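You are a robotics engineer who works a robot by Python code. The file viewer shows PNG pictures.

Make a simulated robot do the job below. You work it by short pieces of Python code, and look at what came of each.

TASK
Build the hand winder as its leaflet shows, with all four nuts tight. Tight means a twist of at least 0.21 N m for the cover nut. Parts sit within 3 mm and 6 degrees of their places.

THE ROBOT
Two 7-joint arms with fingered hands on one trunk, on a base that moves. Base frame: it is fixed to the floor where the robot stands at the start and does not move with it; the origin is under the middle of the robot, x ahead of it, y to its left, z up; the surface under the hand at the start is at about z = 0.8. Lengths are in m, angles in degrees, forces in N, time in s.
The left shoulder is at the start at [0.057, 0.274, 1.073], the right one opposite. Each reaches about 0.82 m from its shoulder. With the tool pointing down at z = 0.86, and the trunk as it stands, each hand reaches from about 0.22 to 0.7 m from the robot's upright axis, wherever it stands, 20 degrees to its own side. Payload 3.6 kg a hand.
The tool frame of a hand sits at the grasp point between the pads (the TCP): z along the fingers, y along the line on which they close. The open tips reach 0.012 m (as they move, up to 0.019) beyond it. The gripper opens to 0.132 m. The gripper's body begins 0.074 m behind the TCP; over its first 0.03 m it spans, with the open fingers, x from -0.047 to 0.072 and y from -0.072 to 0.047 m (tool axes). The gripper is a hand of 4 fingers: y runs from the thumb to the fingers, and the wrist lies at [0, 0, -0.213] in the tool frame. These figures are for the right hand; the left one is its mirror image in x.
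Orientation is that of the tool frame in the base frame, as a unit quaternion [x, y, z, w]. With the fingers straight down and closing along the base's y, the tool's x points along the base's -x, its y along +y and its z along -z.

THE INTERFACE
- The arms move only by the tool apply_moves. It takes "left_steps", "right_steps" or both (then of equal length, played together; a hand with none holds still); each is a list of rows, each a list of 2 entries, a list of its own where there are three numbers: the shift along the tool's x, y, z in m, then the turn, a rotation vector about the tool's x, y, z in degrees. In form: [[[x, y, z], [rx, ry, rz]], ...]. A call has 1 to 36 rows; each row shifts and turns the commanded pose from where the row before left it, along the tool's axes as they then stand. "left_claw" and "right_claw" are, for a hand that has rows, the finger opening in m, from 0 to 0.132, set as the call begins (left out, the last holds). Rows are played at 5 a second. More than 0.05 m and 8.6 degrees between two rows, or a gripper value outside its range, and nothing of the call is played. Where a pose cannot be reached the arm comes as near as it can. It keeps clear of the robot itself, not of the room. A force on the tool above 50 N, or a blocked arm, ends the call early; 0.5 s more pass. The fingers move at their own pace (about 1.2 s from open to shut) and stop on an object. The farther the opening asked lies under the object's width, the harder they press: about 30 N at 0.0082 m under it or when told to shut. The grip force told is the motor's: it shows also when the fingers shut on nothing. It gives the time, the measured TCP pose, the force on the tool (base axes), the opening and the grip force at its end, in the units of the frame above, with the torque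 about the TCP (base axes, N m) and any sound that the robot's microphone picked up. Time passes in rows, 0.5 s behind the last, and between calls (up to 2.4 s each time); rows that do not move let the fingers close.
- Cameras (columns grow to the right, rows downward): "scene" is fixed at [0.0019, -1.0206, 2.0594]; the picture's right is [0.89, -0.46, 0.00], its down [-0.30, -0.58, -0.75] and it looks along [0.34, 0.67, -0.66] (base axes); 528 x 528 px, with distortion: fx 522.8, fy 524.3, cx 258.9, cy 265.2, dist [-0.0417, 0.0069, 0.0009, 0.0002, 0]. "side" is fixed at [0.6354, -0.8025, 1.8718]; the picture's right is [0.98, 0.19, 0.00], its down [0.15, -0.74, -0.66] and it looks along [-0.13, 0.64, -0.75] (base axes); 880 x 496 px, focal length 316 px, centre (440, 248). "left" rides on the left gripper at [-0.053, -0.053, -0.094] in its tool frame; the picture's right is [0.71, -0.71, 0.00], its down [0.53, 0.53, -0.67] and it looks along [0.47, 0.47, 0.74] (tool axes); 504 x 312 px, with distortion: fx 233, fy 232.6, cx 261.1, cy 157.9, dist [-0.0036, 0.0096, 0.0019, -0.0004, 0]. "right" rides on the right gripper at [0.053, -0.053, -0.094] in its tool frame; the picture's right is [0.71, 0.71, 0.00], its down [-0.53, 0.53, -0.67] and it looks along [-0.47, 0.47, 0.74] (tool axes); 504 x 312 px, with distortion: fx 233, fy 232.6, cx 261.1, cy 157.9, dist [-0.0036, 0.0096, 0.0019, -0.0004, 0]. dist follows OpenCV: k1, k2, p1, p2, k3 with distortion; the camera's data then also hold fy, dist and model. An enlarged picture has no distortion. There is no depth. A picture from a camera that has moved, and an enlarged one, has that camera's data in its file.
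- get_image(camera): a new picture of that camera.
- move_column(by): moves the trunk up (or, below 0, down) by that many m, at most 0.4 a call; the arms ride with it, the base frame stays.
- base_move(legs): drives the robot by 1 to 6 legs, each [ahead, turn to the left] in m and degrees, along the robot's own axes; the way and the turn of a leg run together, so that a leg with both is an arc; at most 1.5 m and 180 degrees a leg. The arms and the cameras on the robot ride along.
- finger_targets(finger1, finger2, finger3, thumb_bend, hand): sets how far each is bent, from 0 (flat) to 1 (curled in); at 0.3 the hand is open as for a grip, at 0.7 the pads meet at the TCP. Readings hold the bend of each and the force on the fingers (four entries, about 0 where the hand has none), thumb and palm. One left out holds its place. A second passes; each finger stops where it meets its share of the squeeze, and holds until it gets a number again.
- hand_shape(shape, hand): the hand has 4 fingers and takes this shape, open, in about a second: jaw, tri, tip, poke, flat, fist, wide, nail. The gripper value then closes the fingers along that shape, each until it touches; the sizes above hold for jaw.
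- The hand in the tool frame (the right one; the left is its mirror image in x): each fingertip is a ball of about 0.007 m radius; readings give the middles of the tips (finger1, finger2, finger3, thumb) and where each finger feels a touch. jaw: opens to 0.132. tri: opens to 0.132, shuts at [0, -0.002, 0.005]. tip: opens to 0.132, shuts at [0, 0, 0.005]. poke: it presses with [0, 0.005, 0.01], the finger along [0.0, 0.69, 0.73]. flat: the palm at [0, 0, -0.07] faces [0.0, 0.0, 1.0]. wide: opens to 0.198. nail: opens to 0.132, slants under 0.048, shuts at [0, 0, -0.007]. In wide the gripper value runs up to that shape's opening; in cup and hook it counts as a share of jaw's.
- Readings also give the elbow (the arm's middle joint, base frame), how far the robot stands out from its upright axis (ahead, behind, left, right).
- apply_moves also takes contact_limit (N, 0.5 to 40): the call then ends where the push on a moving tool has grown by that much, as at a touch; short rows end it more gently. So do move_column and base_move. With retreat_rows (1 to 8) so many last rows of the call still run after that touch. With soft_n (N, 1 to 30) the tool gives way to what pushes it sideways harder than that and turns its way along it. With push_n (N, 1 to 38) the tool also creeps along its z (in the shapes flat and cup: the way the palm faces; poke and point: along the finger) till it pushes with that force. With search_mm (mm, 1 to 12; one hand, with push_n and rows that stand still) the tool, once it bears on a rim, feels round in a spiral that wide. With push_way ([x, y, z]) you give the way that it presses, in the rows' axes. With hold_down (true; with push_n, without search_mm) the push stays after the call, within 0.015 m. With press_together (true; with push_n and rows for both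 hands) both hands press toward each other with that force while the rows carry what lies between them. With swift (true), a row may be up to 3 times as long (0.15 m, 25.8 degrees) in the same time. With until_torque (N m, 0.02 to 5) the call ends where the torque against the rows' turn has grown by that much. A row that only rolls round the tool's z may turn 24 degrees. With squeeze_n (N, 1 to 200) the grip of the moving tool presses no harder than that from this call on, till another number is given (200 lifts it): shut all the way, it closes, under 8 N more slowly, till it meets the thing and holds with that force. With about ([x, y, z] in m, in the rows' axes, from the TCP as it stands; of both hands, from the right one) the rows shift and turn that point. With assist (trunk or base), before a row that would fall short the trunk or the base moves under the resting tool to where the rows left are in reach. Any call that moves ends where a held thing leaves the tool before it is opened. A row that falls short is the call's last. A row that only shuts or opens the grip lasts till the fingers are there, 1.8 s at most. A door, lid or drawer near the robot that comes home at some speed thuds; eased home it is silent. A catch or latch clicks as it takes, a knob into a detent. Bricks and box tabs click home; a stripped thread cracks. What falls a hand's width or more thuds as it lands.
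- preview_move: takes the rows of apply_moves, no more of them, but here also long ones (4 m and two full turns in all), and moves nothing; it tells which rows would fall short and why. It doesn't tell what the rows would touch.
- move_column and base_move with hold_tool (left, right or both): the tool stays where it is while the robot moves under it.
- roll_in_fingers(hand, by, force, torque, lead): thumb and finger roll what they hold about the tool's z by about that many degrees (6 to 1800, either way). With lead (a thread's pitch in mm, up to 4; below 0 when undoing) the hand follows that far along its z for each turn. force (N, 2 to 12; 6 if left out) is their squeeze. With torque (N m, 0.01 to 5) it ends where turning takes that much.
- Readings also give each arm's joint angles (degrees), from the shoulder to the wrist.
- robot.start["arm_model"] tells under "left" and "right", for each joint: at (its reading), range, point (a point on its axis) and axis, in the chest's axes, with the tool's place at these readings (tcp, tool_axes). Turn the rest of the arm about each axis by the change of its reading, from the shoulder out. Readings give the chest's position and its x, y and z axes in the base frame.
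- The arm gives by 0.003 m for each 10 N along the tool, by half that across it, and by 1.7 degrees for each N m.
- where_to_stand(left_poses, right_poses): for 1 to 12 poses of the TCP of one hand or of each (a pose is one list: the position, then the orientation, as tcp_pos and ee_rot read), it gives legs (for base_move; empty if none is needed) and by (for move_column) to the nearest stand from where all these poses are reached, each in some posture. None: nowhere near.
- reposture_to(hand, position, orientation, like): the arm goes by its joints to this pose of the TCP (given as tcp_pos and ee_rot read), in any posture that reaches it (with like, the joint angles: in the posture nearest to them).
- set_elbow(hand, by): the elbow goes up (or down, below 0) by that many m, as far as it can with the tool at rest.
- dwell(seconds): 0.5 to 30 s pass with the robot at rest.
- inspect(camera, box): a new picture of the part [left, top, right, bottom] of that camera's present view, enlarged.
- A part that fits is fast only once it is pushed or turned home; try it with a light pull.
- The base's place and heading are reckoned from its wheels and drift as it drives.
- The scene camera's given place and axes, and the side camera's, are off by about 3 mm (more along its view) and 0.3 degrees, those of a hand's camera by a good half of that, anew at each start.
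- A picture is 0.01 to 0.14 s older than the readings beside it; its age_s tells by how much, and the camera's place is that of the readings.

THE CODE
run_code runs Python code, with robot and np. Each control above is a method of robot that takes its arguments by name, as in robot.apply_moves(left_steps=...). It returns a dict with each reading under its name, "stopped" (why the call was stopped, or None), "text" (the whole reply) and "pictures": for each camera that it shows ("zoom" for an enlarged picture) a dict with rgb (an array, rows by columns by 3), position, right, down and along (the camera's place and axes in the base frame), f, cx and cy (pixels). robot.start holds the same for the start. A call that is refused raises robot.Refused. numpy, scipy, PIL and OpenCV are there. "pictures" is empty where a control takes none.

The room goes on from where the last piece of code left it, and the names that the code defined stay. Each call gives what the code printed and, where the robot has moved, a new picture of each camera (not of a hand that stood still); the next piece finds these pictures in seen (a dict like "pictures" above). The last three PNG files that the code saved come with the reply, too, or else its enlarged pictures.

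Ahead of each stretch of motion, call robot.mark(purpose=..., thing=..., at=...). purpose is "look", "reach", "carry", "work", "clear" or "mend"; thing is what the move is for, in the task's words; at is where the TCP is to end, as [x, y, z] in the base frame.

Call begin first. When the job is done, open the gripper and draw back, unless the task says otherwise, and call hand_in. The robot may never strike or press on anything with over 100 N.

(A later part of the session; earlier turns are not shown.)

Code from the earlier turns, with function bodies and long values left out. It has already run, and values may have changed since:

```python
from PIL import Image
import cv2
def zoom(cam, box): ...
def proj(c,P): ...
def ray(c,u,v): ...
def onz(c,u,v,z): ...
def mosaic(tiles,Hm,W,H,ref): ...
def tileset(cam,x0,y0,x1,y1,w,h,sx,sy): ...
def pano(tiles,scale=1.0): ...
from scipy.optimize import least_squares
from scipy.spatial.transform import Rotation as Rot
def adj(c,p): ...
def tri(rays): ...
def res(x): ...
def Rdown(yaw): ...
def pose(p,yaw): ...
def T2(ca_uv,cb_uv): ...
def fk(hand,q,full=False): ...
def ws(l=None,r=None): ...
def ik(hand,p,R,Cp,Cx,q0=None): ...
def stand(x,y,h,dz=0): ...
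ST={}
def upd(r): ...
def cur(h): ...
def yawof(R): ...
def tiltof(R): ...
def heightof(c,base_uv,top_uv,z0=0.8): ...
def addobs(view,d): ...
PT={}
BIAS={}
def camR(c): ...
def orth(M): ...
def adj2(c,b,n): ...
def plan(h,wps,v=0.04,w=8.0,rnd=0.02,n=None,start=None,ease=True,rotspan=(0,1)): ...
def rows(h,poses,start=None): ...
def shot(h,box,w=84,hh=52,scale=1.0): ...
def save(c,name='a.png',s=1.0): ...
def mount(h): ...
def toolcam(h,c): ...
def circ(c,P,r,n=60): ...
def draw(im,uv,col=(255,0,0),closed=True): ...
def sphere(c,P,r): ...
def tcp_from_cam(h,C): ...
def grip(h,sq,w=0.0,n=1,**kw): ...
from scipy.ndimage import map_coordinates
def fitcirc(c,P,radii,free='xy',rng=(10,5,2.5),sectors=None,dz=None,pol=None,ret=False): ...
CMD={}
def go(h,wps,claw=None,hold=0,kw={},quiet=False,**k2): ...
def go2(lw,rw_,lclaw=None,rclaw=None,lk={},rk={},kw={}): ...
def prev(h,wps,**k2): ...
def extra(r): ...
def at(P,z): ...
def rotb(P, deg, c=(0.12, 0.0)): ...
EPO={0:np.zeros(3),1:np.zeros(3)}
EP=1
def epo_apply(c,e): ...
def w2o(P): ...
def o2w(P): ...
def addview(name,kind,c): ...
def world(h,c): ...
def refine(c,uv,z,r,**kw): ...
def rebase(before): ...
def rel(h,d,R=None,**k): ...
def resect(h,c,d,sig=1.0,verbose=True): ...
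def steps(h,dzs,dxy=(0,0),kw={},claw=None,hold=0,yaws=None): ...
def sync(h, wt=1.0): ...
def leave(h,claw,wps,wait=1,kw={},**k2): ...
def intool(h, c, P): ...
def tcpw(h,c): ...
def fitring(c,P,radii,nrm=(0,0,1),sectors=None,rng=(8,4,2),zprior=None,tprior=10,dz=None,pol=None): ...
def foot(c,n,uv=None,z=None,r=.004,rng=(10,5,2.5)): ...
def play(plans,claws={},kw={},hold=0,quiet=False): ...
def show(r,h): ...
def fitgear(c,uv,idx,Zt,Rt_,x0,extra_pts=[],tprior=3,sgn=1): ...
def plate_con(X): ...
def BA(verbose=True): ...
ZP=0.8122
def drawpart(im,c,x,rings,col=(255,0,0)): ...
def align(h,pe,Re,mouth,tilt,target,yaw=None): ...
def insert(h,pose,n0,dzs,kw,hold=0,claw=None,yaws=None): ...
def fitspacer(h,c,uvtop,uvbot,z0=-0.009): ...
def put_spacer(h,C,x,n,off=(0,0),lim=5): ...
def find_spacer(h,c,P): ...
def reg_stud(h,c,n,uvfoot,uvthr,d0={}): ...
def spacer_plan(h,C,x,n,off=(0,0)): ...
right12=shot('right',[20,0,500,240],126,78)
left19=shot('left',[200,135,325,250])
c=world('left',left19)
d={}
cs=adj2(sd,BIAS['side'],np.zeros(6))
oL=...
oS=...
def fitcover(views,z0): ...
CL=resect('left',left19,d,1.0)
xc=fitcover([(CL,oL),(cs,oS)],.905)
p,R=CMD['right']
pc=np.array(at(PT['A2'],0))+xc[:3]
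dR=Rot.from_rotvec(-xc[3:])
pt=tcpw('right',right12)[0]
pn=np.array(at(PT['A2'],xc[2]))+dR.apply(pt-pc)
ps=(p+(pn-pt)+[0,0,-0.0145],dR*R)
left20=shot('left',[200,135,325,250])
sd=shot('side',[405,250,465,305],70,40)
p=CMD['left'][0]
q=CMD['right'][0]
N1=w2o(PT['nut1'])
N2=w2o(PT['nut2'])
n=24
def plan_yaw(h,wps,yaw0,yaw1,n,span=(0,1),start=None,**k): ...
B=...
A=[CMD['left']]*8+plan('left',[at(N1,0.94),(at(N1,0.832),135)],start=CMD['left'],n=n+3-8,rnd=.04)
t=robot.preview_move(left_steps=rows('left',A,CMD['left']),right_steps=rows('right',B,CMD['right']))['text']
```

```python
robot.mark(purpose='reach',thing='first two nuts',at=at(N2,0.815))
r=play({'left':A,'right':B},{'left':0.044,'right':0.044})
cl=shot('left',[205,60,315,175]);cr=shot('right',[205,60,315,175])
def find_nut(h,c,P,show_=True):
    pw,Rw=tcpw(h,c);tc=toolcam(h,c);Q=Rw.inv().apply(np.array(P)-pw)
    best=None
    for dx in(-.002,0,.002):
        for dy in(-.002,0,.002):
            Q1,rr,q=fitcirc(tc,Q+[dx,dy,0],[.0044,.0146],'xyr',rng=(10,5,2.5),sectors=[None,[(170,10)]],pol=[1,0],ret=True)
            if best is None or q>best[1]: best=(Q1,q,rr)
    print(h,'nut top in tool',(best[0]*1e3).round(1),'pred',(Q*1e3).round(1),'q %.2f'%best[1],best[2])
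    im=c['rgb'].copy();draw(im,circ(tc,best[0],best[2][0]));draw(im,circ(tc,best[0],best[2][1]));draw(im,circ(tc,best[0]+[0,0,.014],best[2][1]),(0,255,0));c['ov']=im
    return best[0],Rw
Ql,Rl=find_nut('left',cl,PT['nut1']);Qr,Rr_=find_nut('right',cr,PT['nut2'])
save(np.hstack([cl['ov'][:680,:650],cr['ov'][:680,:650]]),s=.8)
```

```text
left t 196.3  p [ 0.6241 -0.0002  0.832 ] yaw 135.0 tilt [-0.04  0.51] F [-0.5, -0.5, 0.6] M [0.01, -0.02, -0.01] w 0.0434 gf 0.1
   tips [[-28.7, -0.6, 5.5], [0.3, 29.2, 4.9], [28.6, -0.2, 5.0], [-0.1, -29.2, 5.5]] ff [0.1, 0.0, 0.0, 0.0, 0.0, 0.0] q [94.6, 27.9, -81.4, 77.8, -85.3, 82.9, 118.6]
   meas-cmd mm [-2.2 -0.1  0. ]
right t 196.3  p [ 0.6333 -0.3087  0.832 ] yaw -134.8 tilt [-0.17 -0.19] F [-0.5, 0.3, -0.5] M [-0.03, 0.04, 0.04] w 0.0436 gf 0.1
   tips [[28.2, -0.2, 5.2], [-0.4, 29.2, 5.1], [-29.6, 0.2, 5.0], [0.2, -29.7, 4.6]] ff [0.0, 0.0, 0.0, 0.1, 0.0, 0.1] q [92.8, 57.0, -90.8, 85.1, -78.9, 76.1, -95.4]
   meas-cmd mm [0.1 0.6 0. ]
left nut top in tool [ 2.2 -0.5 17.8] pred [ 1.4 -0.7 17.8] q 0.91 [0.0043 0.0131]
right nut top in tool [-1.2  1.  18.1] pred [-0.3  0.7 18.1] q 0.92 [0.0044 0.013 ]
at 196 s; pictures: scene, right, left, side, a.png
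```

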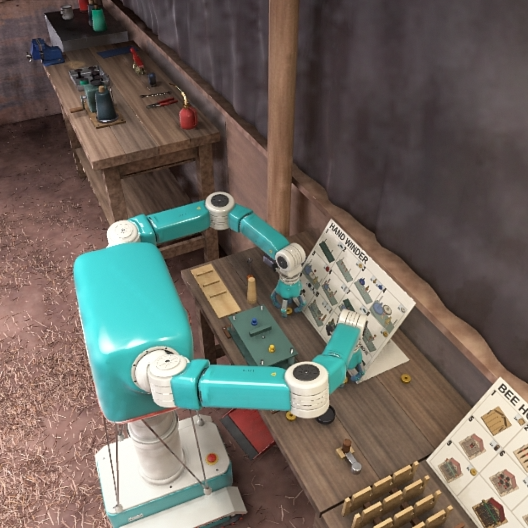

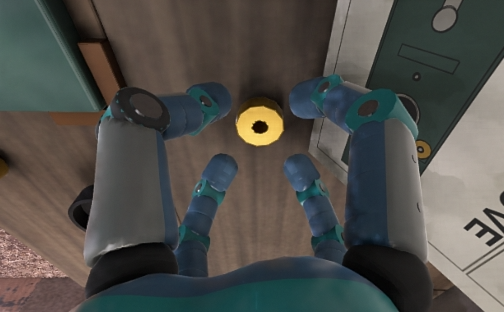

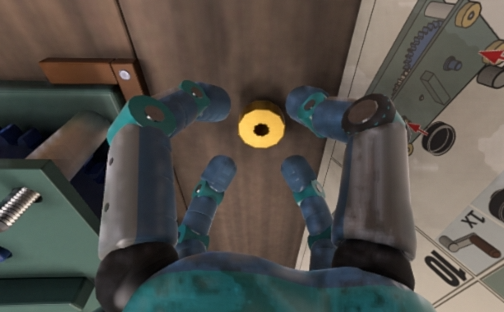

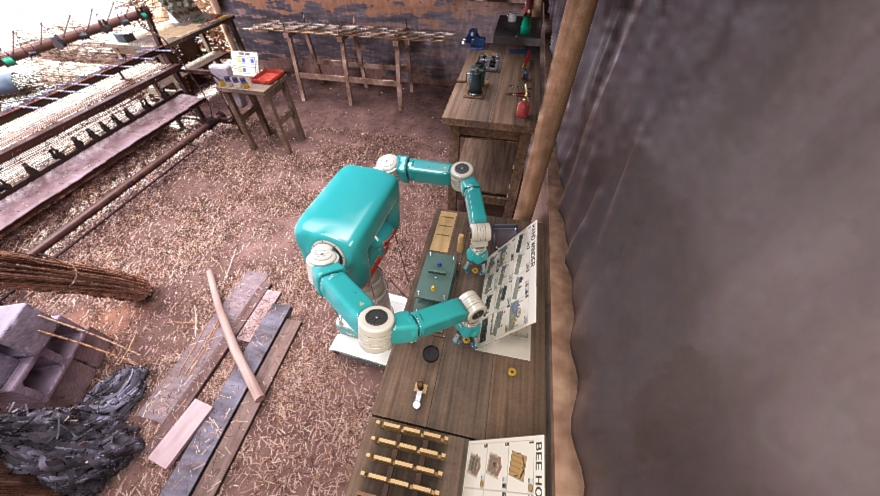

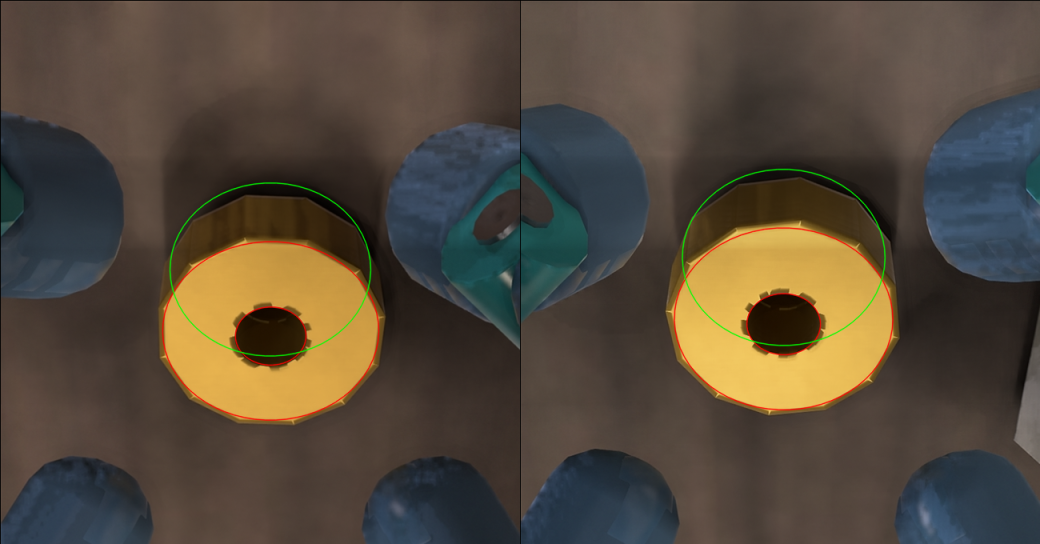

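```python
dl=Rl.apply(Ql-[0.0,0,0.001]);dr=Rr_.apply(Qr-[0.0003,0.0003,0.001])
A=plan('left',[(CMD['left'][0]+dl,Rot.from_rotvec(np.radians([-.4,0,0]))*CMD['left'][1])],start=CMD['left'],n=3);B=plan('right',[(CMD['right'][0]+dr,None)],start=CMD['right'],n=3)
r=play({'left':A,'right':B})
if max(ST['left_finger forces']+ST['right_finger forces'])<0.35:
    r=play({'left':[CMD['left']]*2,'right':[CMD['right']]*2},{'left':0.0,'right':0.0},kw=dict(squeeze_n=8))
cl=shot('left',[205,85,315,195]);cr=shot('right',[205,85,315,195]);save(np.hstack([cl['rgb'][:650,:650],cr['rgb'][:650,:650]]),s=.7)
```

```text
left t 197.2  p [ 0.6281 -0.0011  0.816 ] yaw 134.8 tilt [-0.36  0.03] F [0.5, -0.1, -0.5] M [0.02, 0.0, 0.01] w 0.0434 gf 0.1
   tips [[-28.7, -0.6, 5.5], [0.3, 29.2, 4.9], [28.6, -0.2, 5.0], [-0.1, -29.2, 5.5]] ff [0.1, 0.1, 0.0, 0.0, 0.0, 0.0] q [93.2, 27.1, -82.0, 76.7, -86.1, 81.5, 117.9]
   meas-cmd mm [-0.1  0.   0.8]
right t 197.2  p [ 0.6334 -0.3109  0.8153] yaw -134.8 tilt [-0.27 -0.24] F [0.1, 0.1, -0.9] M [0.0, 0.01, 0.0] w 0.0436 gf 0.2
   tips [[28.2, -0.2, 5.2], [-0.4, 29.2, 5.1], [-29.6, 0.2, 5.0], [0.2, -29.7, 4.6]] ff [0.1, 0.0, 0.1, 0.1, 0.0, 0.1] q [91.2, 56.5, -91.2, 84.9, -80.0, 74.5, -95.4]
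   meas-cmd mm [ 0.9 -0.   0.4]
left t 198.7  p [ 0.628  -0.0012  0.8162] yaw 134.8 tilt [-0.36  0.03] F [-0.5, 0.2, 0.7] M [0.0, -0.05, -0.01] w 0.0197 gf 5.4
   tips [[-18.8, 0.1, 5.6], [0.1, 20.3, 5.9], [17.1, 0.7, 5.3], [0.3, -15.8, 5.9]] ff [5.7, 6.9, 4.6, 0.2, 6.5, 0.0] q [93.2, 27.1, -82.0, 76.7, -86.1, 81.5, 117.9]
   meas-cmd mm [-0.2 -0.1  1. ]
right t 198.7  p [ 0.6336 -0.3109  0.8155] yaw -134.8 tilt [-0.27 -0.24] F [0.5, -0.3, -0.2] M [0.0, 0.0, -0.02] w 0.0228 gf 8.1
   tips [[19.4, -0.2, 4.9], [0.0, 16.2, 4.8], [-15.6, -0.1, 5.3], [0.2, -17.6, 5.3]] ff [7.3, 7.4, 7.3, 0.0, 6.6, 0.1] q [91.2, 56.5, -91.2, 84.9, -80.0, 74.5, -95.4]
   meas-cmd mm [ 1.1 -0.   0.6]
  >> left_mean force: [0.02, 0.14, 0.23]
  >> left_touch: [[-0.014, 0.001, 0.0048], [-0.0016, 0.0163, 0.0064], [0.013, 0.0015, 0.0051], [0.0015, -0.0102, 0.0064]]
  >> right_mean force: [-0.11, 0.2, 0.32]
  >> right_touch: [[0.0145, 0.0004, 0.0056], [-0.0006, 0.0123, 0.0051], [-0.0124, -0.0014, 0.0049], [0.0004, -0.0128, 0.0057]]
at 199 s; pictures: scene, right, left, side, a.png
```

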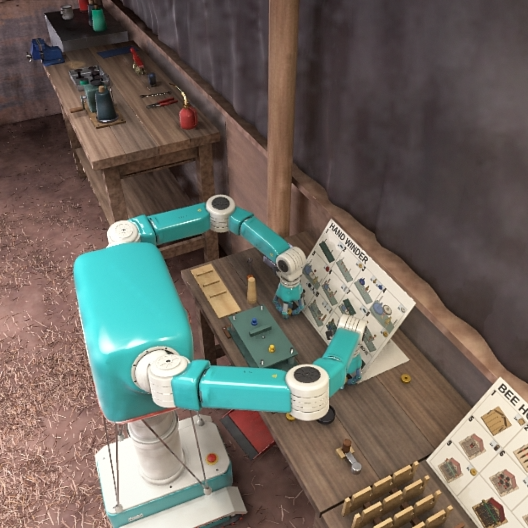

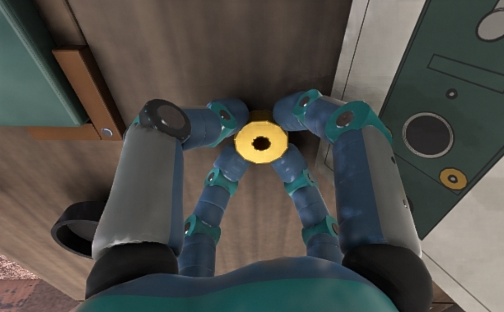

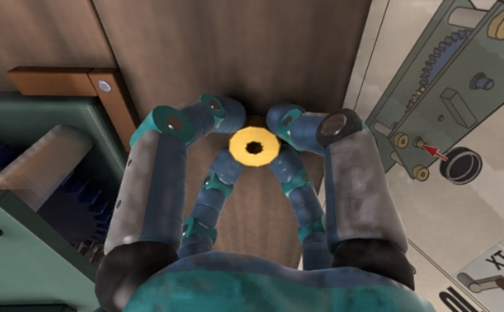

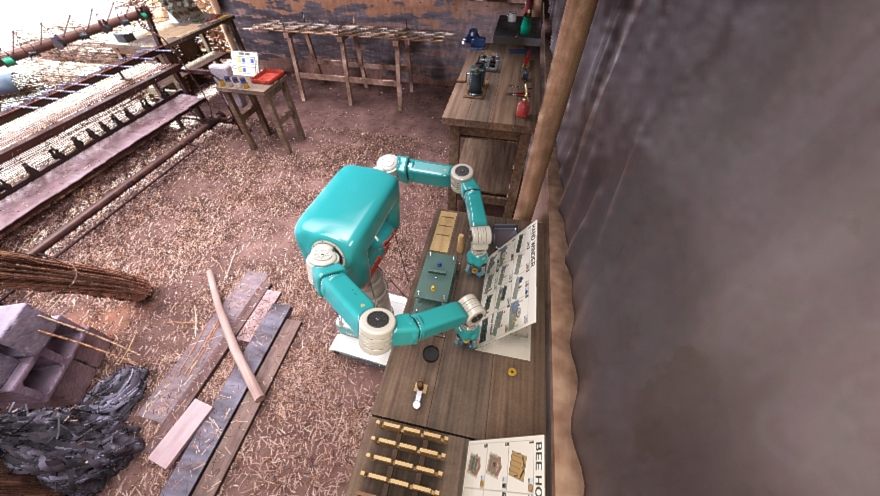

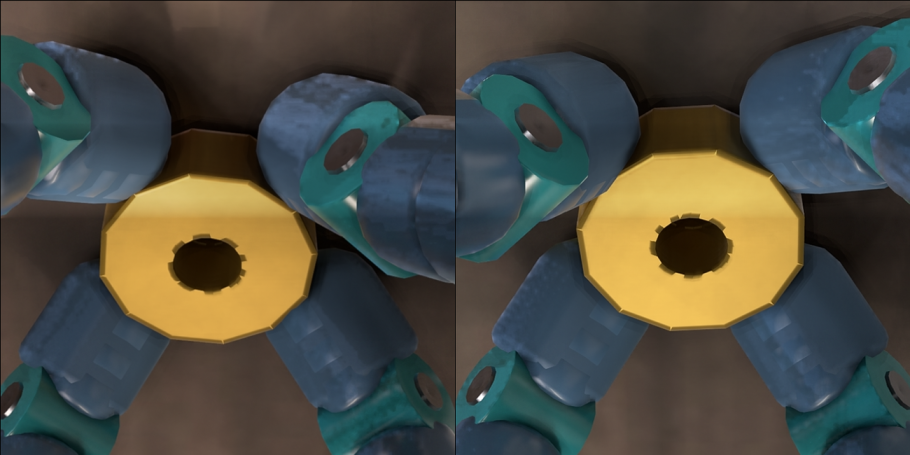

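```python
sync('left',0.5);sync('right',0.5)
p=CMD['left'][0];q=CMD['right'][0]
S=w2o(PT['S1'])-Rdown(138).apply([-0.0008,0.0022,0]);T=w2o(PT['S4'])-Rdown(303).apply([0.0012,-0.0005,0])
n=12
A=plan_yaw('left',[at(p,0.917),at(S,0.917),at(S,0.904)],135,138,n,rnd=.03)
B=plan_yaw('right',[at(q,0.917),at(T,0.917),at(T,0.904)],225,303,n,span=(0.17,1),rnd=.03)
t=robot.preview_move(left_steps=rows('left',A,CMD['left']),right_steps=rows('right',B,CMD['right']))['text'];print(t.split('\n')[0])
if t.startswith('every'):
    robot.mark(purpose='carry',thing='two nuts to their studs',at=at(T,0.893))
    r=play({'left':A,'right':B})
    cl=shot('left',[130,0,400,200]);cr=shot('right',[130,0,400,200]);save(cl,'a.png',.6);save(cr,'b.png',.6)
```

```text
every row is in reach
left t 201.8  p [0.4356 0.0058 0.904 ] yaw 137.9 tilt [-0.39  0.27] F [-0.4, 0.3, -0.4] M [0.01, -0.02, -0.01] w 0.0196 gf 7.9
   tips [[-18.1, 0.1, 4.8], [-0.1, 19.5, 5.2], [17.1, 0.7, 5.3], [0.1, -14.6, 5.9]] ff [8.3, 9.3, 6.8, 0.0, 7.9, 0.1] q [104.3, 34.6, -76.9, 118.2, -77.6, 82.9, 157.3]
   meas-cmd mm [-1.9 -0.   0. ]
right t 201.8  p [ 0.5308 -0.1908  0.9032] yaw -56.9 tilt [-0.47 -0.14] F [-0.2, -1.1, -1.2] M [0.03, -0.01, -0.01] w 0.0233 gf 8.1
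   tips [[17.9, -0.2, 5.8], [0.0, 17.4, 4.9], [-15.6, -0.1, 5.3], [-0.2, -17.1, 5.4]] ff [8.0, 6.4, 7.4, 0.0, 6.4, 0.0] q [99.6, 55.2, -81.8, 110.3, -77.1, 83.0, -143.9]
   meas-cmd mm [ 0.2 -0.9 -0.8]
  >> left_touch: [[-0.0143, 0.0012, 0.005], [-0.0003, 0.0157, 0.0054], [0.0131, 0.0001, 0.0041], [0.0012, -0.011, 0.0057]]
  >> right_touch: [[0.0142, 0.0016, 0.0047], [-0.0008, 0.0131, 0.0055], [-0.0116, -0.0009, 0.0046], [0.0002, -0.0128, 0.0049]]
at 202 s; pictures: scene, right, left, side, a.png, b.png
```

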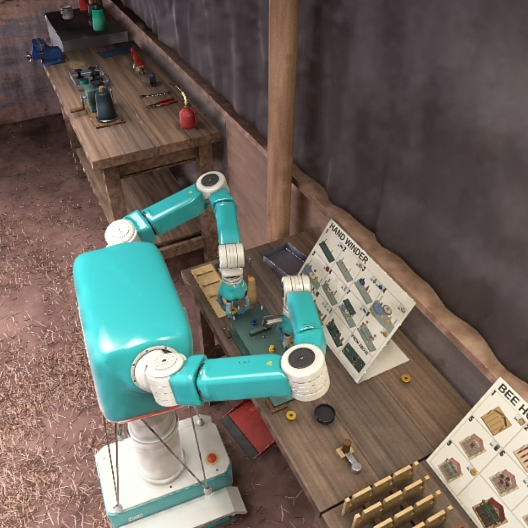

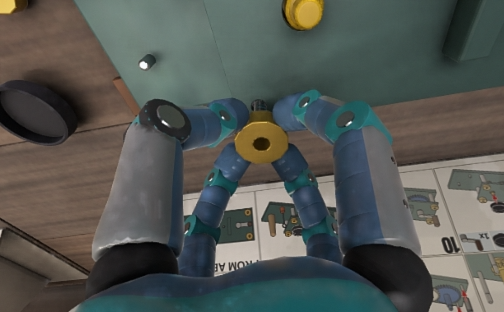

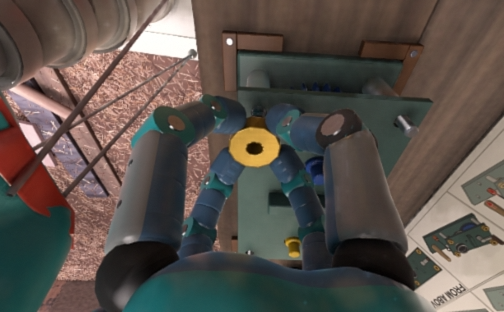

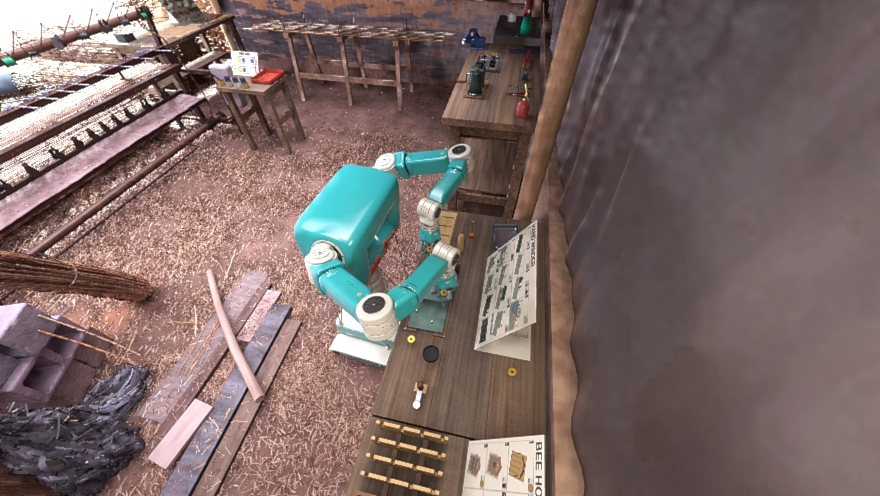

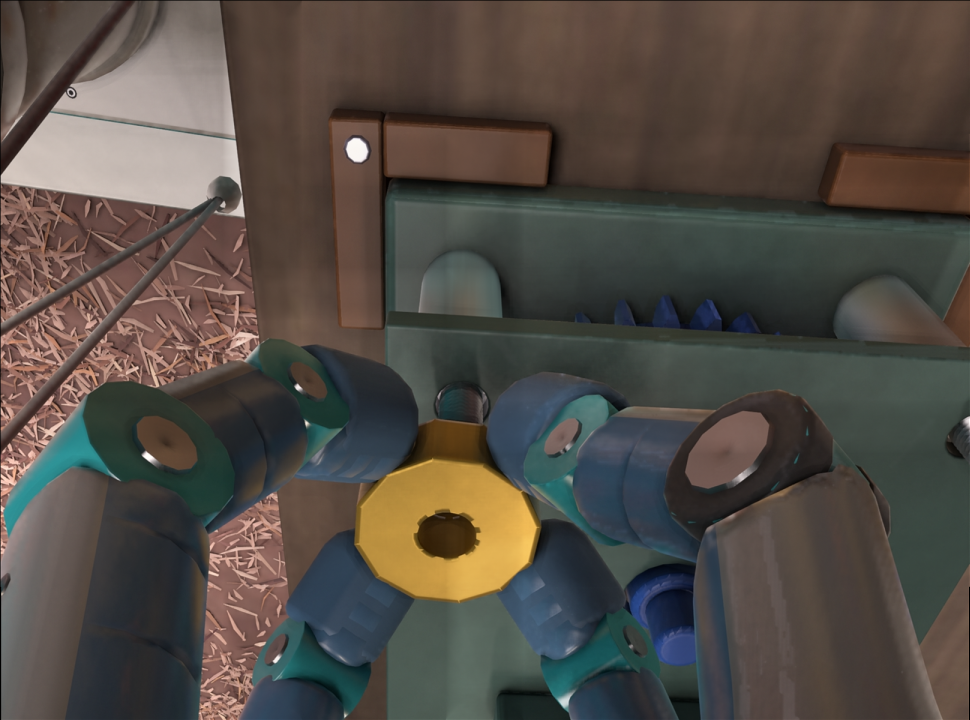

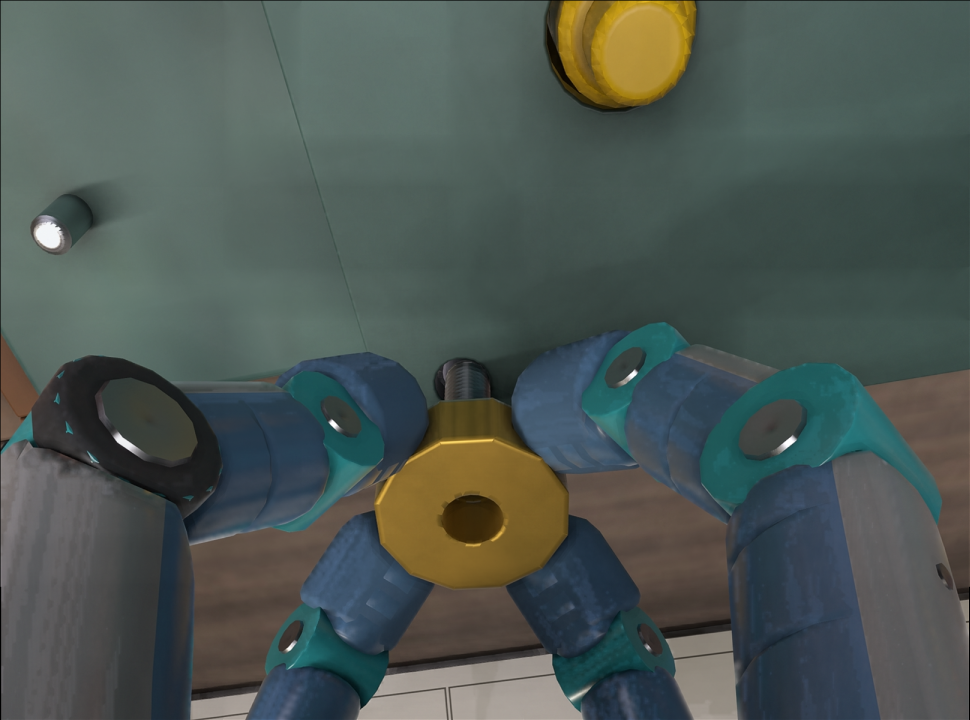

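```python
import inspect as _ins
save(cl,'cl.png',0.6); save(cr,'cr.png',0.6)
print(cl['rgb'].shape, cl['f'],cl['cx'],cl['cy'],cl['tcp'],cl['tips'])
print(CMD)
```

```text
(1200, 1616, 3) 1392.1 784.4 948.0 (array([0.4356, 0.0058, 0.904 ]), Rotation.from_matrix(array([[ 0.742 , -0.6703, -0.0068],
                            [-0.6703, -0.7421,  0.0047],
                            [-0.0082,  0.001 , -1.    ]]))) [[-0.0181  0.0001  0.0048]
 [-0.0001  0.0195  0.0052]
 [ 0.0171  0.0007  0.0053]
 [ 0.0001 -0.0146  0.0059]]
{'left': (array([0.4375, 0.0058, 0.904 ]), Rotation.from_matrix(array([[ 0.7431, -0.6691,  0.    ],
                            [-0.6691, -0.7431,  0.    ],
                            [-0.    ,  0.    , -1.    ]]))), 'right': (array([ 0.5306, -0.1899,  0.904 ]), Rotation.from_matrix(array([[-0.5446,  0.8387, -0.    ],
                            [ 0.8387,  0.5446,  0.    ],
                            [ 0.    , -0.    , -1.    ]])))}
at 202 s; pictures: cl.png, cr.png
```

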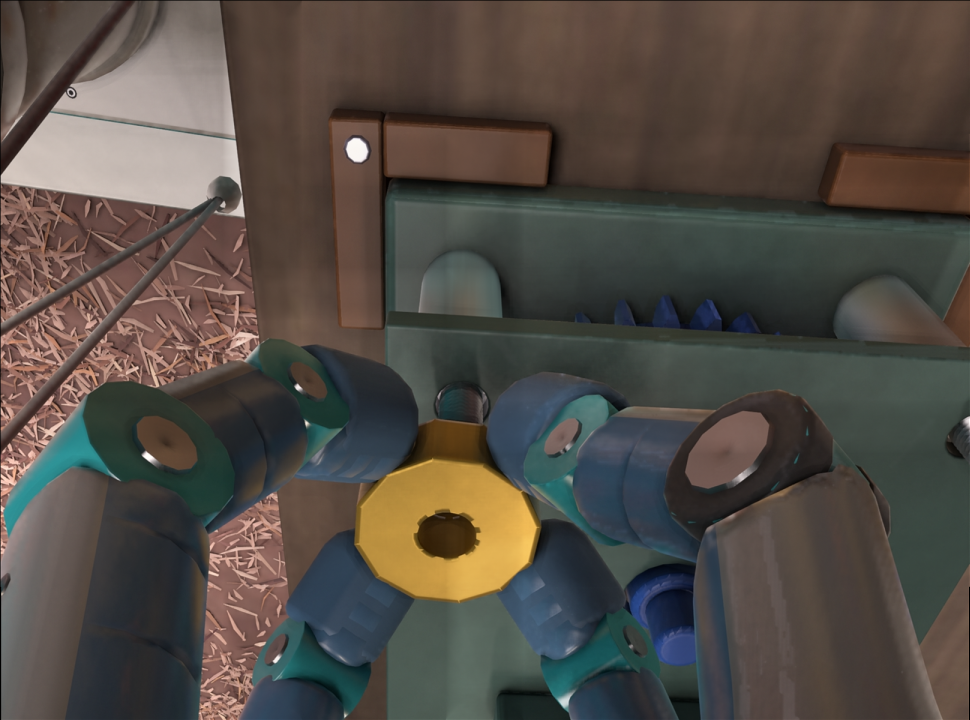

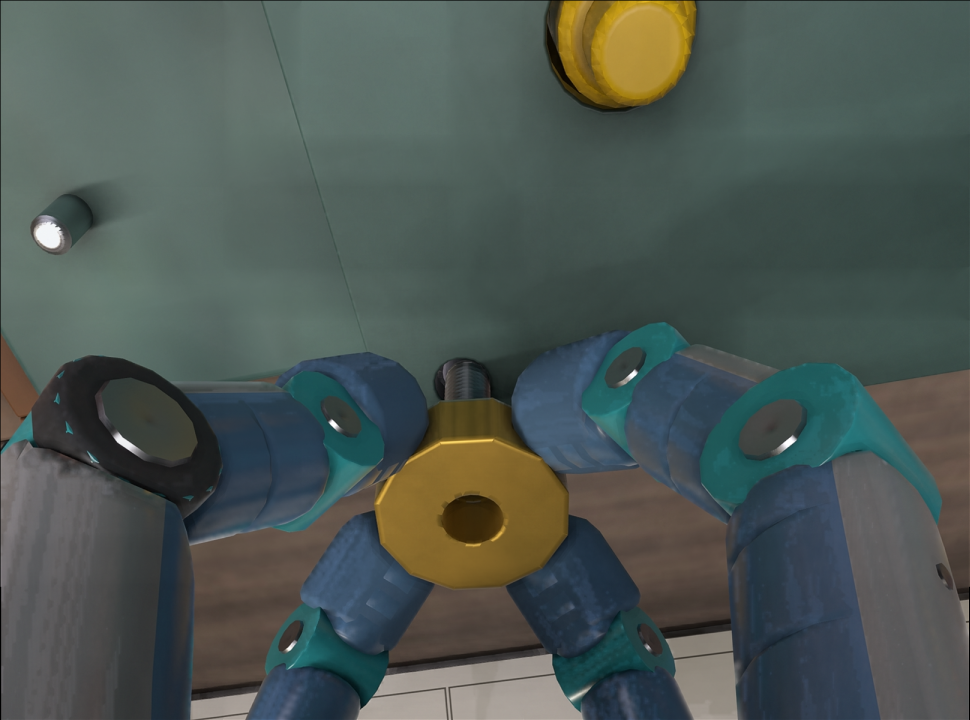

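```python
def fitpoly(c,P,R0,phase=None,rng=(8,4,2),zprior=None,Rprior=0.0001,tprior=8,rh=0.0044,n=12,verbose=True,skip=None):
    im=cv2.GaussianBlur(c['rgb'].astype(np.float32),(0,0),0.9)
    k_=np.arange(n);ts=np.array([.2,.35,.5,.65,.8])
    def pts(x):
        a=x[5]+k_*2*np.pi/n;V=x[6]*np.stack([np.cos(a),np.sin(a),0*a],1);W=np.roll(V,-1,0)
        S=(V[:,None]*(1-ts)[None,:,None]+W[:,None]*ts[None,:,None]).reshape(-1,3);T=np.repeat(W-V,len(ts),0)
        Rr=Rot.from_rotvec([-x[4],x[3],0]);return x[:3]+Rr.apply(S),Rr.apply(T),x[:3]+Rr.apply(V)
    best=None
    for ph in ([phase] if phase is not None else np.radians([0,7.5,15,22.5])):
        x=np.r_[P,0,0,ph,R0];x0=x.copy()
        for R_ in rng:
            S,T,_=pts(x);uv=proj(c,S);tg=proj(c,S+T*.05)-uv;nr=np.stack([tg[:,1],-tg[:,0]],1);nr/=np.linalg.norm(nr,axis=1)[:,None]
            s=np.arange(-R_-1,R_+1.01,.25);SS=uv[:,None]+nr[:,None]*s[None,:,None]
            V=np.stack([map_coordinates(im[...,ch],[SS[...,1],SS[...,0]],order=1,mode='nearest') for ch in range(3)],-1)
            G=np.linalg.norm(V[:,8:]-V[:,:-8],axis=2);i=G.argmax(1);U=SS[np.arange(len(S)),i+4];ok=G.max(1)>5
            def f(x):
                e=((proj(c,pts(x)[0])-U)*nr).sum(1)[ok];e=np.sign(e)*np.sqrt(np.log1p(e*e))/2
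                return np.r_[e,(x[2]-x0[2])/(zprior or 1),(x[3:5])/np.radians(tprior),(x[6]-R0)/Rprior]
            s_=least_squares(f,x,x_scale=[1e-3]*3+[.02]*3+[1e-3]);x=s_.x
        if best is None or s_.cost<best[0]: best=(s_.cost,x,(np.abs(s_.fun[:-4])<.5).mean())
    x=best[1]
    if verbose: print('poly',(x[:3]*1e3).round(2),'tilt',np.degrees(x[3:5]).round(1),'ph %.1f R %.2f'%(np.degrees(x[5]),x[6]*1e3),'inl %.2f'%best[2])
    return x,proj(c,pts(x)[2])
NF={}
for h,c,uv in(('left',cl,(447,536)),('right',cr,(473,520))):
    tc=toolcam(h,c);uv=np.array(uv)/.6
    for z in(0.001,0.0025,0.004):
        P=onz(tc,*uv,z);print(h,z,(P*1e3).round(1))
        x,o=fitpoly(tc,P,0.0135,zprior=1e-5,Rprior=0.002)
        if z==0.0025: NF[h]=x; im=c['rgb'].copy();draw(im,o);u=uv.astype(int);Image.fromarray(im[u[1]-260:u[1]+160,u[0]-220:u[0]+220]).resize((880,840)).save(h+'.png')
    print('tips',(c['tips']*1e3).round(1).tolist())
```

```text
left 0.001 [-0.1  2.4  1. ]
poly [-0.37  2.28  1.  ] tilt [1.7 0.4] ph 7.5 R 13.25 inl 0.92
left 0.0025 [0.7 3.3 2.5]
poly [0.47 3.2  2.5 ] tilt [1.8 0.3] ph 7.5 R 13.46 inl 0.95
left 0.004 [1.6 4.3 4. ]
poly [1.31 4.12 4.  ] tilt [1.8 0.3] ph 7.6 R 13.67 inl 0.97
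tips [[-18.1, 0.1, 4.8], [-0.1, 19.5, 5.2], [17.1, 0.7, 5.3], [0.1, -14.6, 5.9]]
right 0.001 [0.4 0.8 1. ]
poly [0.35 0.73 1.  ] tilt [ 0.1 -1.5] ph -1.0 R 14.33 inl 0.93
right 0.0025 [-0.5  1.6  2.5]
poly [-0.54  1.64  2.5 ] tilt [-0.1 -1.3] ph 26.9 R 14.47 inl 0.85
right 0.004 [-1.3  2.5  4. ]
poly [-1.38  2.52  4.  ] tilt [-0.3 -0.9] ph -2.6 R 14.63 inl 0.95
tips [[17.9, -0.2, 5.8], [0.0, 17.4, 4.9], [-15.6, -0.1, 5.3], [-0.2, -17.1, 5.4]]
at 202 s; pictures: left.png, right.png
```

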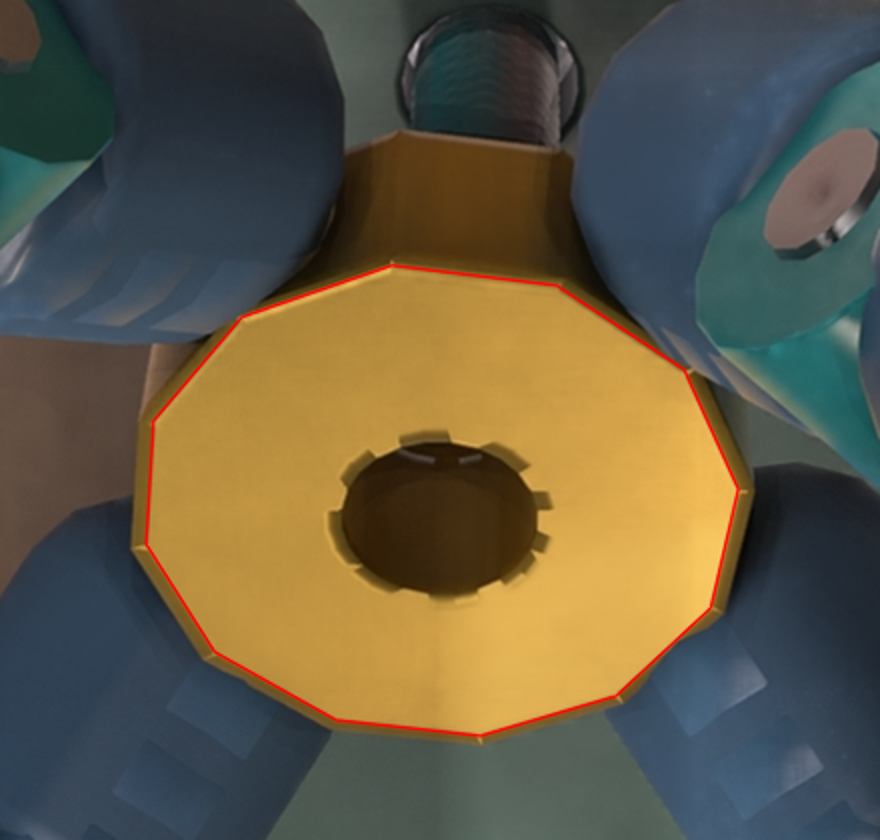

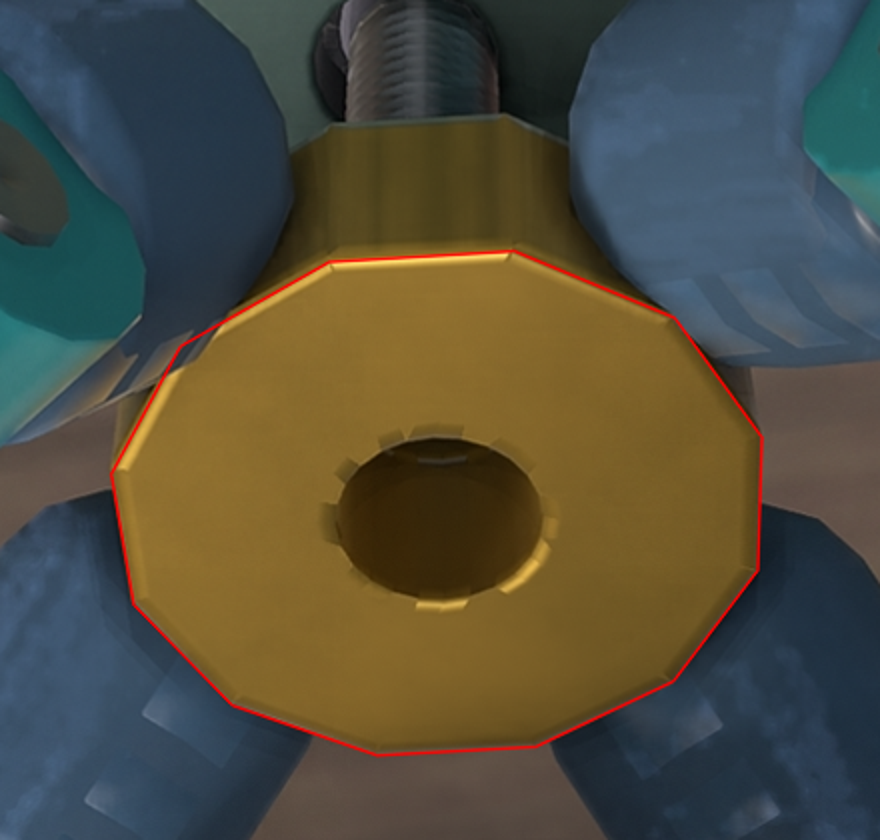

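```python
print(EPO,EP)
for h,c in(('left',cl),('right',cr)):
    cw=world(h,c);im=c['rgb'].copy()
    for n in('S1','S2','S3','S4'):
        for z in(0.863,0.8785): draw(im,circ(cw,np.array(at(PT[n],z)),.004))
        draw(im,circ(cw,np.array(at(PT[n],ZP)),.009),(0,255,0))
    for n in('A1','A3'): draw(im,circ(cw,np.array(at(PT[n],.881)),.006))
    for n in('P1','P2','j1'): draw(im,circ(cw,PT[n],.003))
    Image.fromarray(im[:800]).save(h+'.png')
    print(h,tcpw(h,c)[0],c['tcp'][0])
```

```text
{0: array([0., 0., 0.]), 1: array([-0.0001,  0.0003,  0.    ])} 1
left [0.4368 0.0067 0.9039] [0.4356 0.0058 0.904 ]
right [ 0.5301 -0.19    0.9033] [ 0.5308 -0.1908  0.9032]
at 202 s; pictures: left.png, right.png
```

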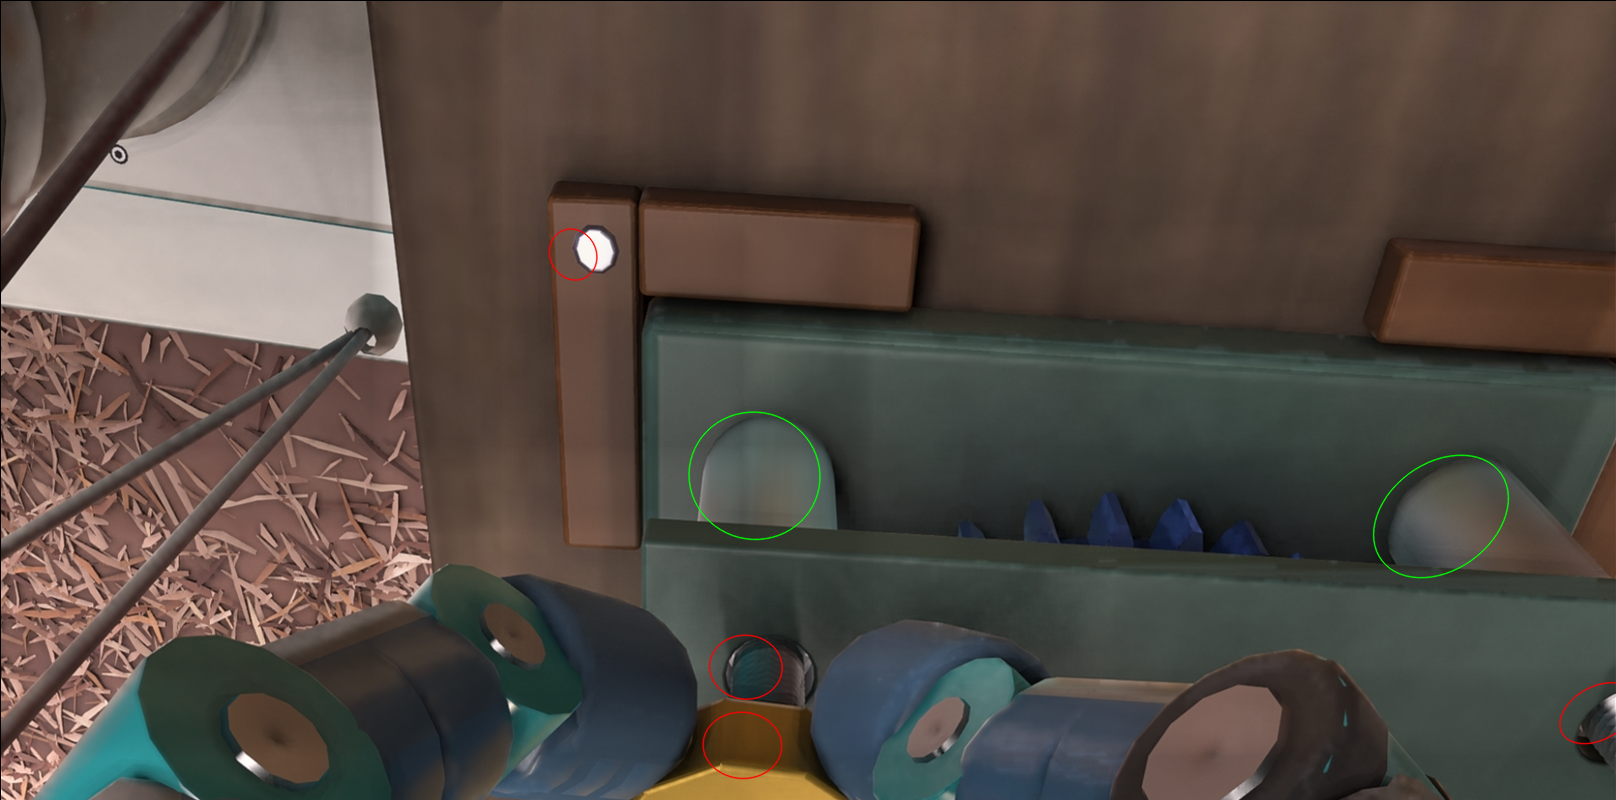

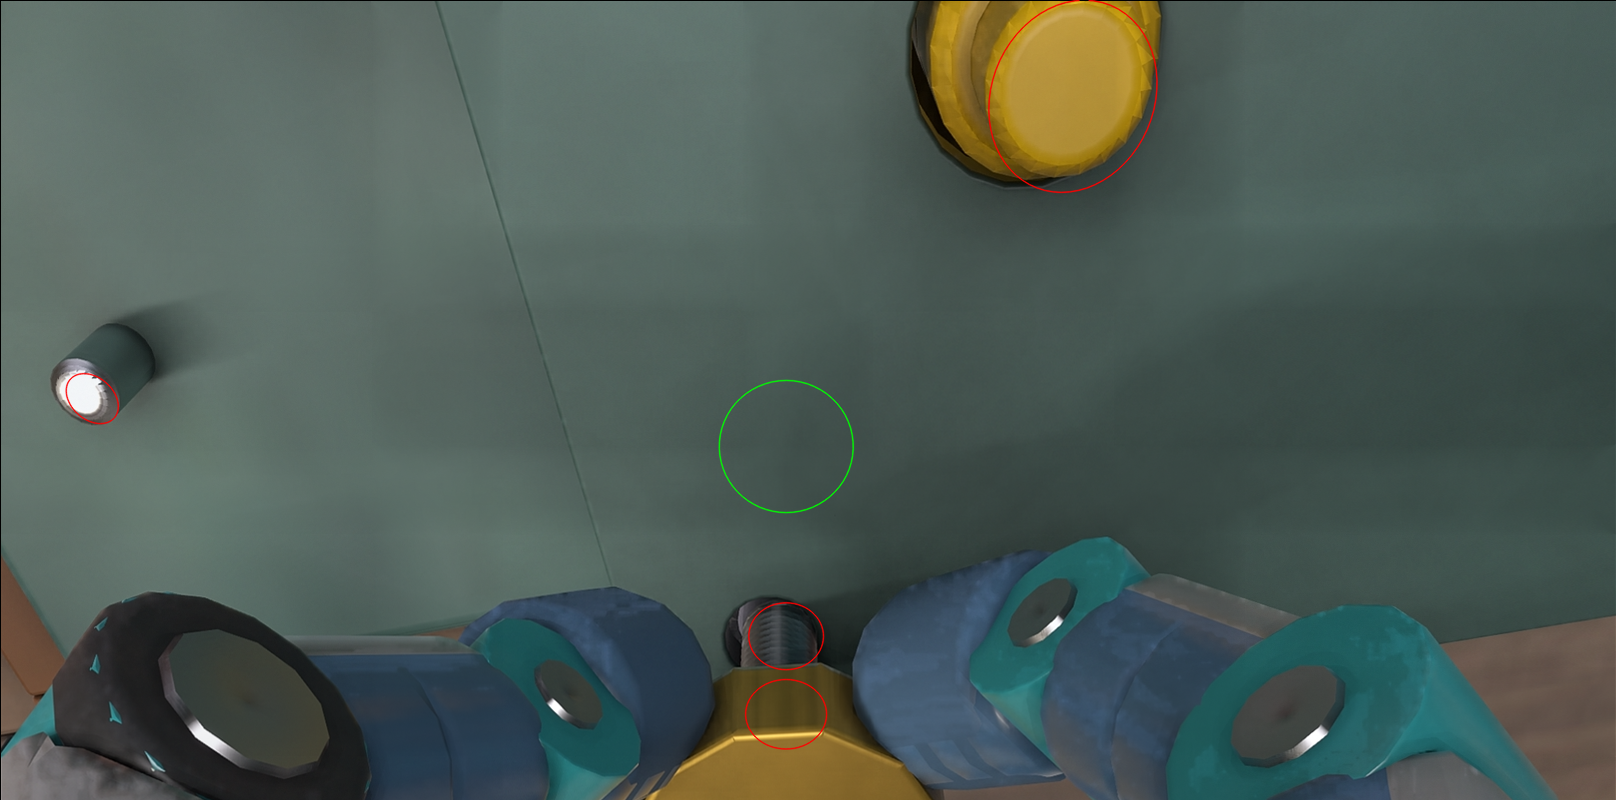

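```python
PT['j1']=np.array([0.4117,0.031,0.8068])
Cl=resect('left',cl,{'j1':(596,249),tuple(at(PT['S1'],.863)):(769,674),tuple(at(PT['S1'],ZP)):(767,481)},2.0)
Cr=resect('right',cr,{tuple(at(PT['P2'],.825)):(82,393),tuple(at(PT['A3'],.881)):(1072,82),tuple(at(PT['S4'],.863)):(778,634)},2.0)
NT={'left':np.array([-0.4,2.35,1.0])*1e-3,'right':np.array([1.0,0.15,0.0])*1e-3}
TL={'left':(1.7,0.4),'right':(0.1,-1.5)}
EST={}
for h,C,S in(('left',Cl,'S1'),('right',Cr,'S4')):
    pe,Re=tcp_from_cam(h,C);EST[h]=(pe,Re)
    mouth=NT[h]+Rot.from_rotvec(np.radians([-TL[h][1],TL[h][0],0])).apply([0,0,.014])
    print(h,pe,yawof(Re),tiltof(Re),'mouth',pe+Re.apply(mouth),'stud',PT[S], 'd',((pe+Re.apply(mouth)-PT[S])*1e3).round(1))
    a=align(h,pe,Re,mouth,TL[h],at(PT[S],0.8815));print('  cmd',a[0],yawof(a[1]),tiltof(a[1]),'was',CMD[h][0])
print(ST['left_joint angles'],ST['right_joint angles'])
print(robot.start['arm_model']['left'])
```

```text
resect [-2.1 -0.  -0.9] [-0.03  0.09 -0.01] res [-0.8  2.4 -1.4 -1.3  1.9 -0.6]
resect [ 1.4  0.1 -1.5] [ 0.11  0.02 -0.04] res [ 0.2 -1.3 -0.9  0.9  1.3 -0.2]
left [0.4358 0.0072 0.9029] 137.733677768748 [-0.3796  0.2791] mouth [0.434  0.0054 0.8879] stud [0.4354 0.005  0.8794] d [-1.3  0.4  8.5]
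  cmd [0.439  0.0051 0.8976] 137.99296499370558 [-0.6094  1.1602] was [0.4375 0.0058 0.904 ]
right [ 0.5307 -0.1893  0.9017] -56.92299976651105 [-0.4255 -0.0537] mouth [ 0.5299 -0.1885  0.8877] stud [ 0.5295 -0.1889  0.8794] d [0.4 0.4 8.3]
  cmd [ 0.5299 -0.1905  0.8978] -56.99679556188741 [1.7367 0.7884] was [ 0.5306 -0.1899  0.904 ]
[104.3, 34.6, -76.9, 118.2, -77.6, 82.9, 157.3] [99.6, 55.2, -81.8, 110.3, -77.1, 83.0, -143.9]
{'at': [114.71, 42.31, -56.24, 85.3, -64.69, 115.21, -12.1], 'range': [[-66.0, 170.0], [-23.0, 147.0], [-147.0, 147.0], [2.0, 144.0], [-164.0, 164.0], [-115.0, 115.0], [-172.0, 172.0]], 'point': [[0.0189, 0.2146, 0.0014], [0.0371, 0.2742, 0.0287], [0.114, 0.3017, 0.0743], [0.2961, 0.3393, 0.1926], [0.3341, 0.2684, 0.2463], [0.3644, 0.0952, 0.3324], [0.3688, 0.0952, 0.2776]], 'axis': [[0.0003, -0.9553, -0.2955], [-0.4189, -0.2684, 0.8675], [-0.822, -0.2937, -0.4878], [0.5626, -0.2867, -0.7754], [-0.1549, 0.8848, -0.4395], [0.9747, 0.2095, 0.0783], [-0.08, -0.0002, 0.9968]], 'slides': [False, False, False, False, False, False, False], 'tcp': [0.3815, 0.0952, 0.1202], 'tool_axes': [[-0.9968, 0.0001, -0.08], [0.0001, 1.0, 0.0003], [0.08, 0.0002, -0.9968]]}
at 202 s; pictures: none, as the robot has not moved
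```

```python
MO={}
pl={}
for h,S in(('left','S1'),('right','S4')):
    pe,Re=EST[h]
    MO[h]=NT[h]+Rot.from_rotvec(np.radians([-TL[h][1],TL[h][0],0])).apply([0,0,.014])
    a=align(h,pe,Re,MO[h],(0,0),at(PT[S],0.8815))
    print(h,a[0],tiltof(a[1]))
    P=plan(h,[a],start=CMD[h],n=2,ease=False);p,R=a
    for dz in [-.002]*5+[-.003]*3:
        p=p+[0,0,dz];P.append((p,R))
    pl[h]=P
r=play(pl,{},dict(contact_limit=3.5))
```

```text
left [0.4387 0.0055 0.8976] [ 0.3796 -0.2791]
right [ 0.5302 -0.1903  0.8978] [0.4255 0.0537]
left t 204.2 STOPPED p [0.4376 0.0062 0.8849] yaw 137.8 tilt [ 0.21 -0.08] F [-0.9, -0.3, 0.8] M [0.02, 0.04, 0.02] w 0.0197 gf 7.6
   tips [[-18.1, 0.1, 4.8], [0.4, 19.6, 6.1], [17.1, 0.7, 5.3], [0.1, -14.6, 5.9]] ff [8.0, 9.4, 5.8, 0.0, 7.0, 0.1] q [102.6, 34.1, -78.7, 119.2, -81.1, 81.3, 158.4]
   meas-cmd mm [-1.1  0.7  6.3]
right t 204.2 STOPPED p [ 0.5299 -0.1913  0.8834] yaw -56.8 tilt [0.21 0.15] F [-0.4, 0.0, 0.5] M [-0.04, 0.03, 0.01] w 0.0229 gf 7.8
   tips [[17.9, -0.2, 5.8], [0.0, 17.4, 4.9], [-16.2, 0.2, 5.6], [-0.2, -17.1, 5.4]] ff [7.8, 6.6, 7.6, 0.0, 6.8, 0.0] q [97.6, 55.0, -82.7, 111.4, -79.9, 81.1, -142.9]
   meas-cmd mm [-0.3 -1.   4.6]
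  >> left_touch: [[-0.0141, 0.0008, 0.0052], [-0.001, 0.0161, 0.0064], [0.0128, 0.0012, 0.0047], [0.0018, -0.0107, 0.0058]]
  >> right_touch: [[0.0138, 0.0002, 0.0049], [-0.0012, 0.0129, 0.0047], [-0.0132, -0.0008, 0.0048], [0.0008, -0.0129, 0.0045]]
  >> stopped in row 10 (left hand): the force on the tool changed by as much as was asked; the commanded pose now lies on the row's line, as far along as the tool got
at 204 s; pictures: scene, right, left, side
```

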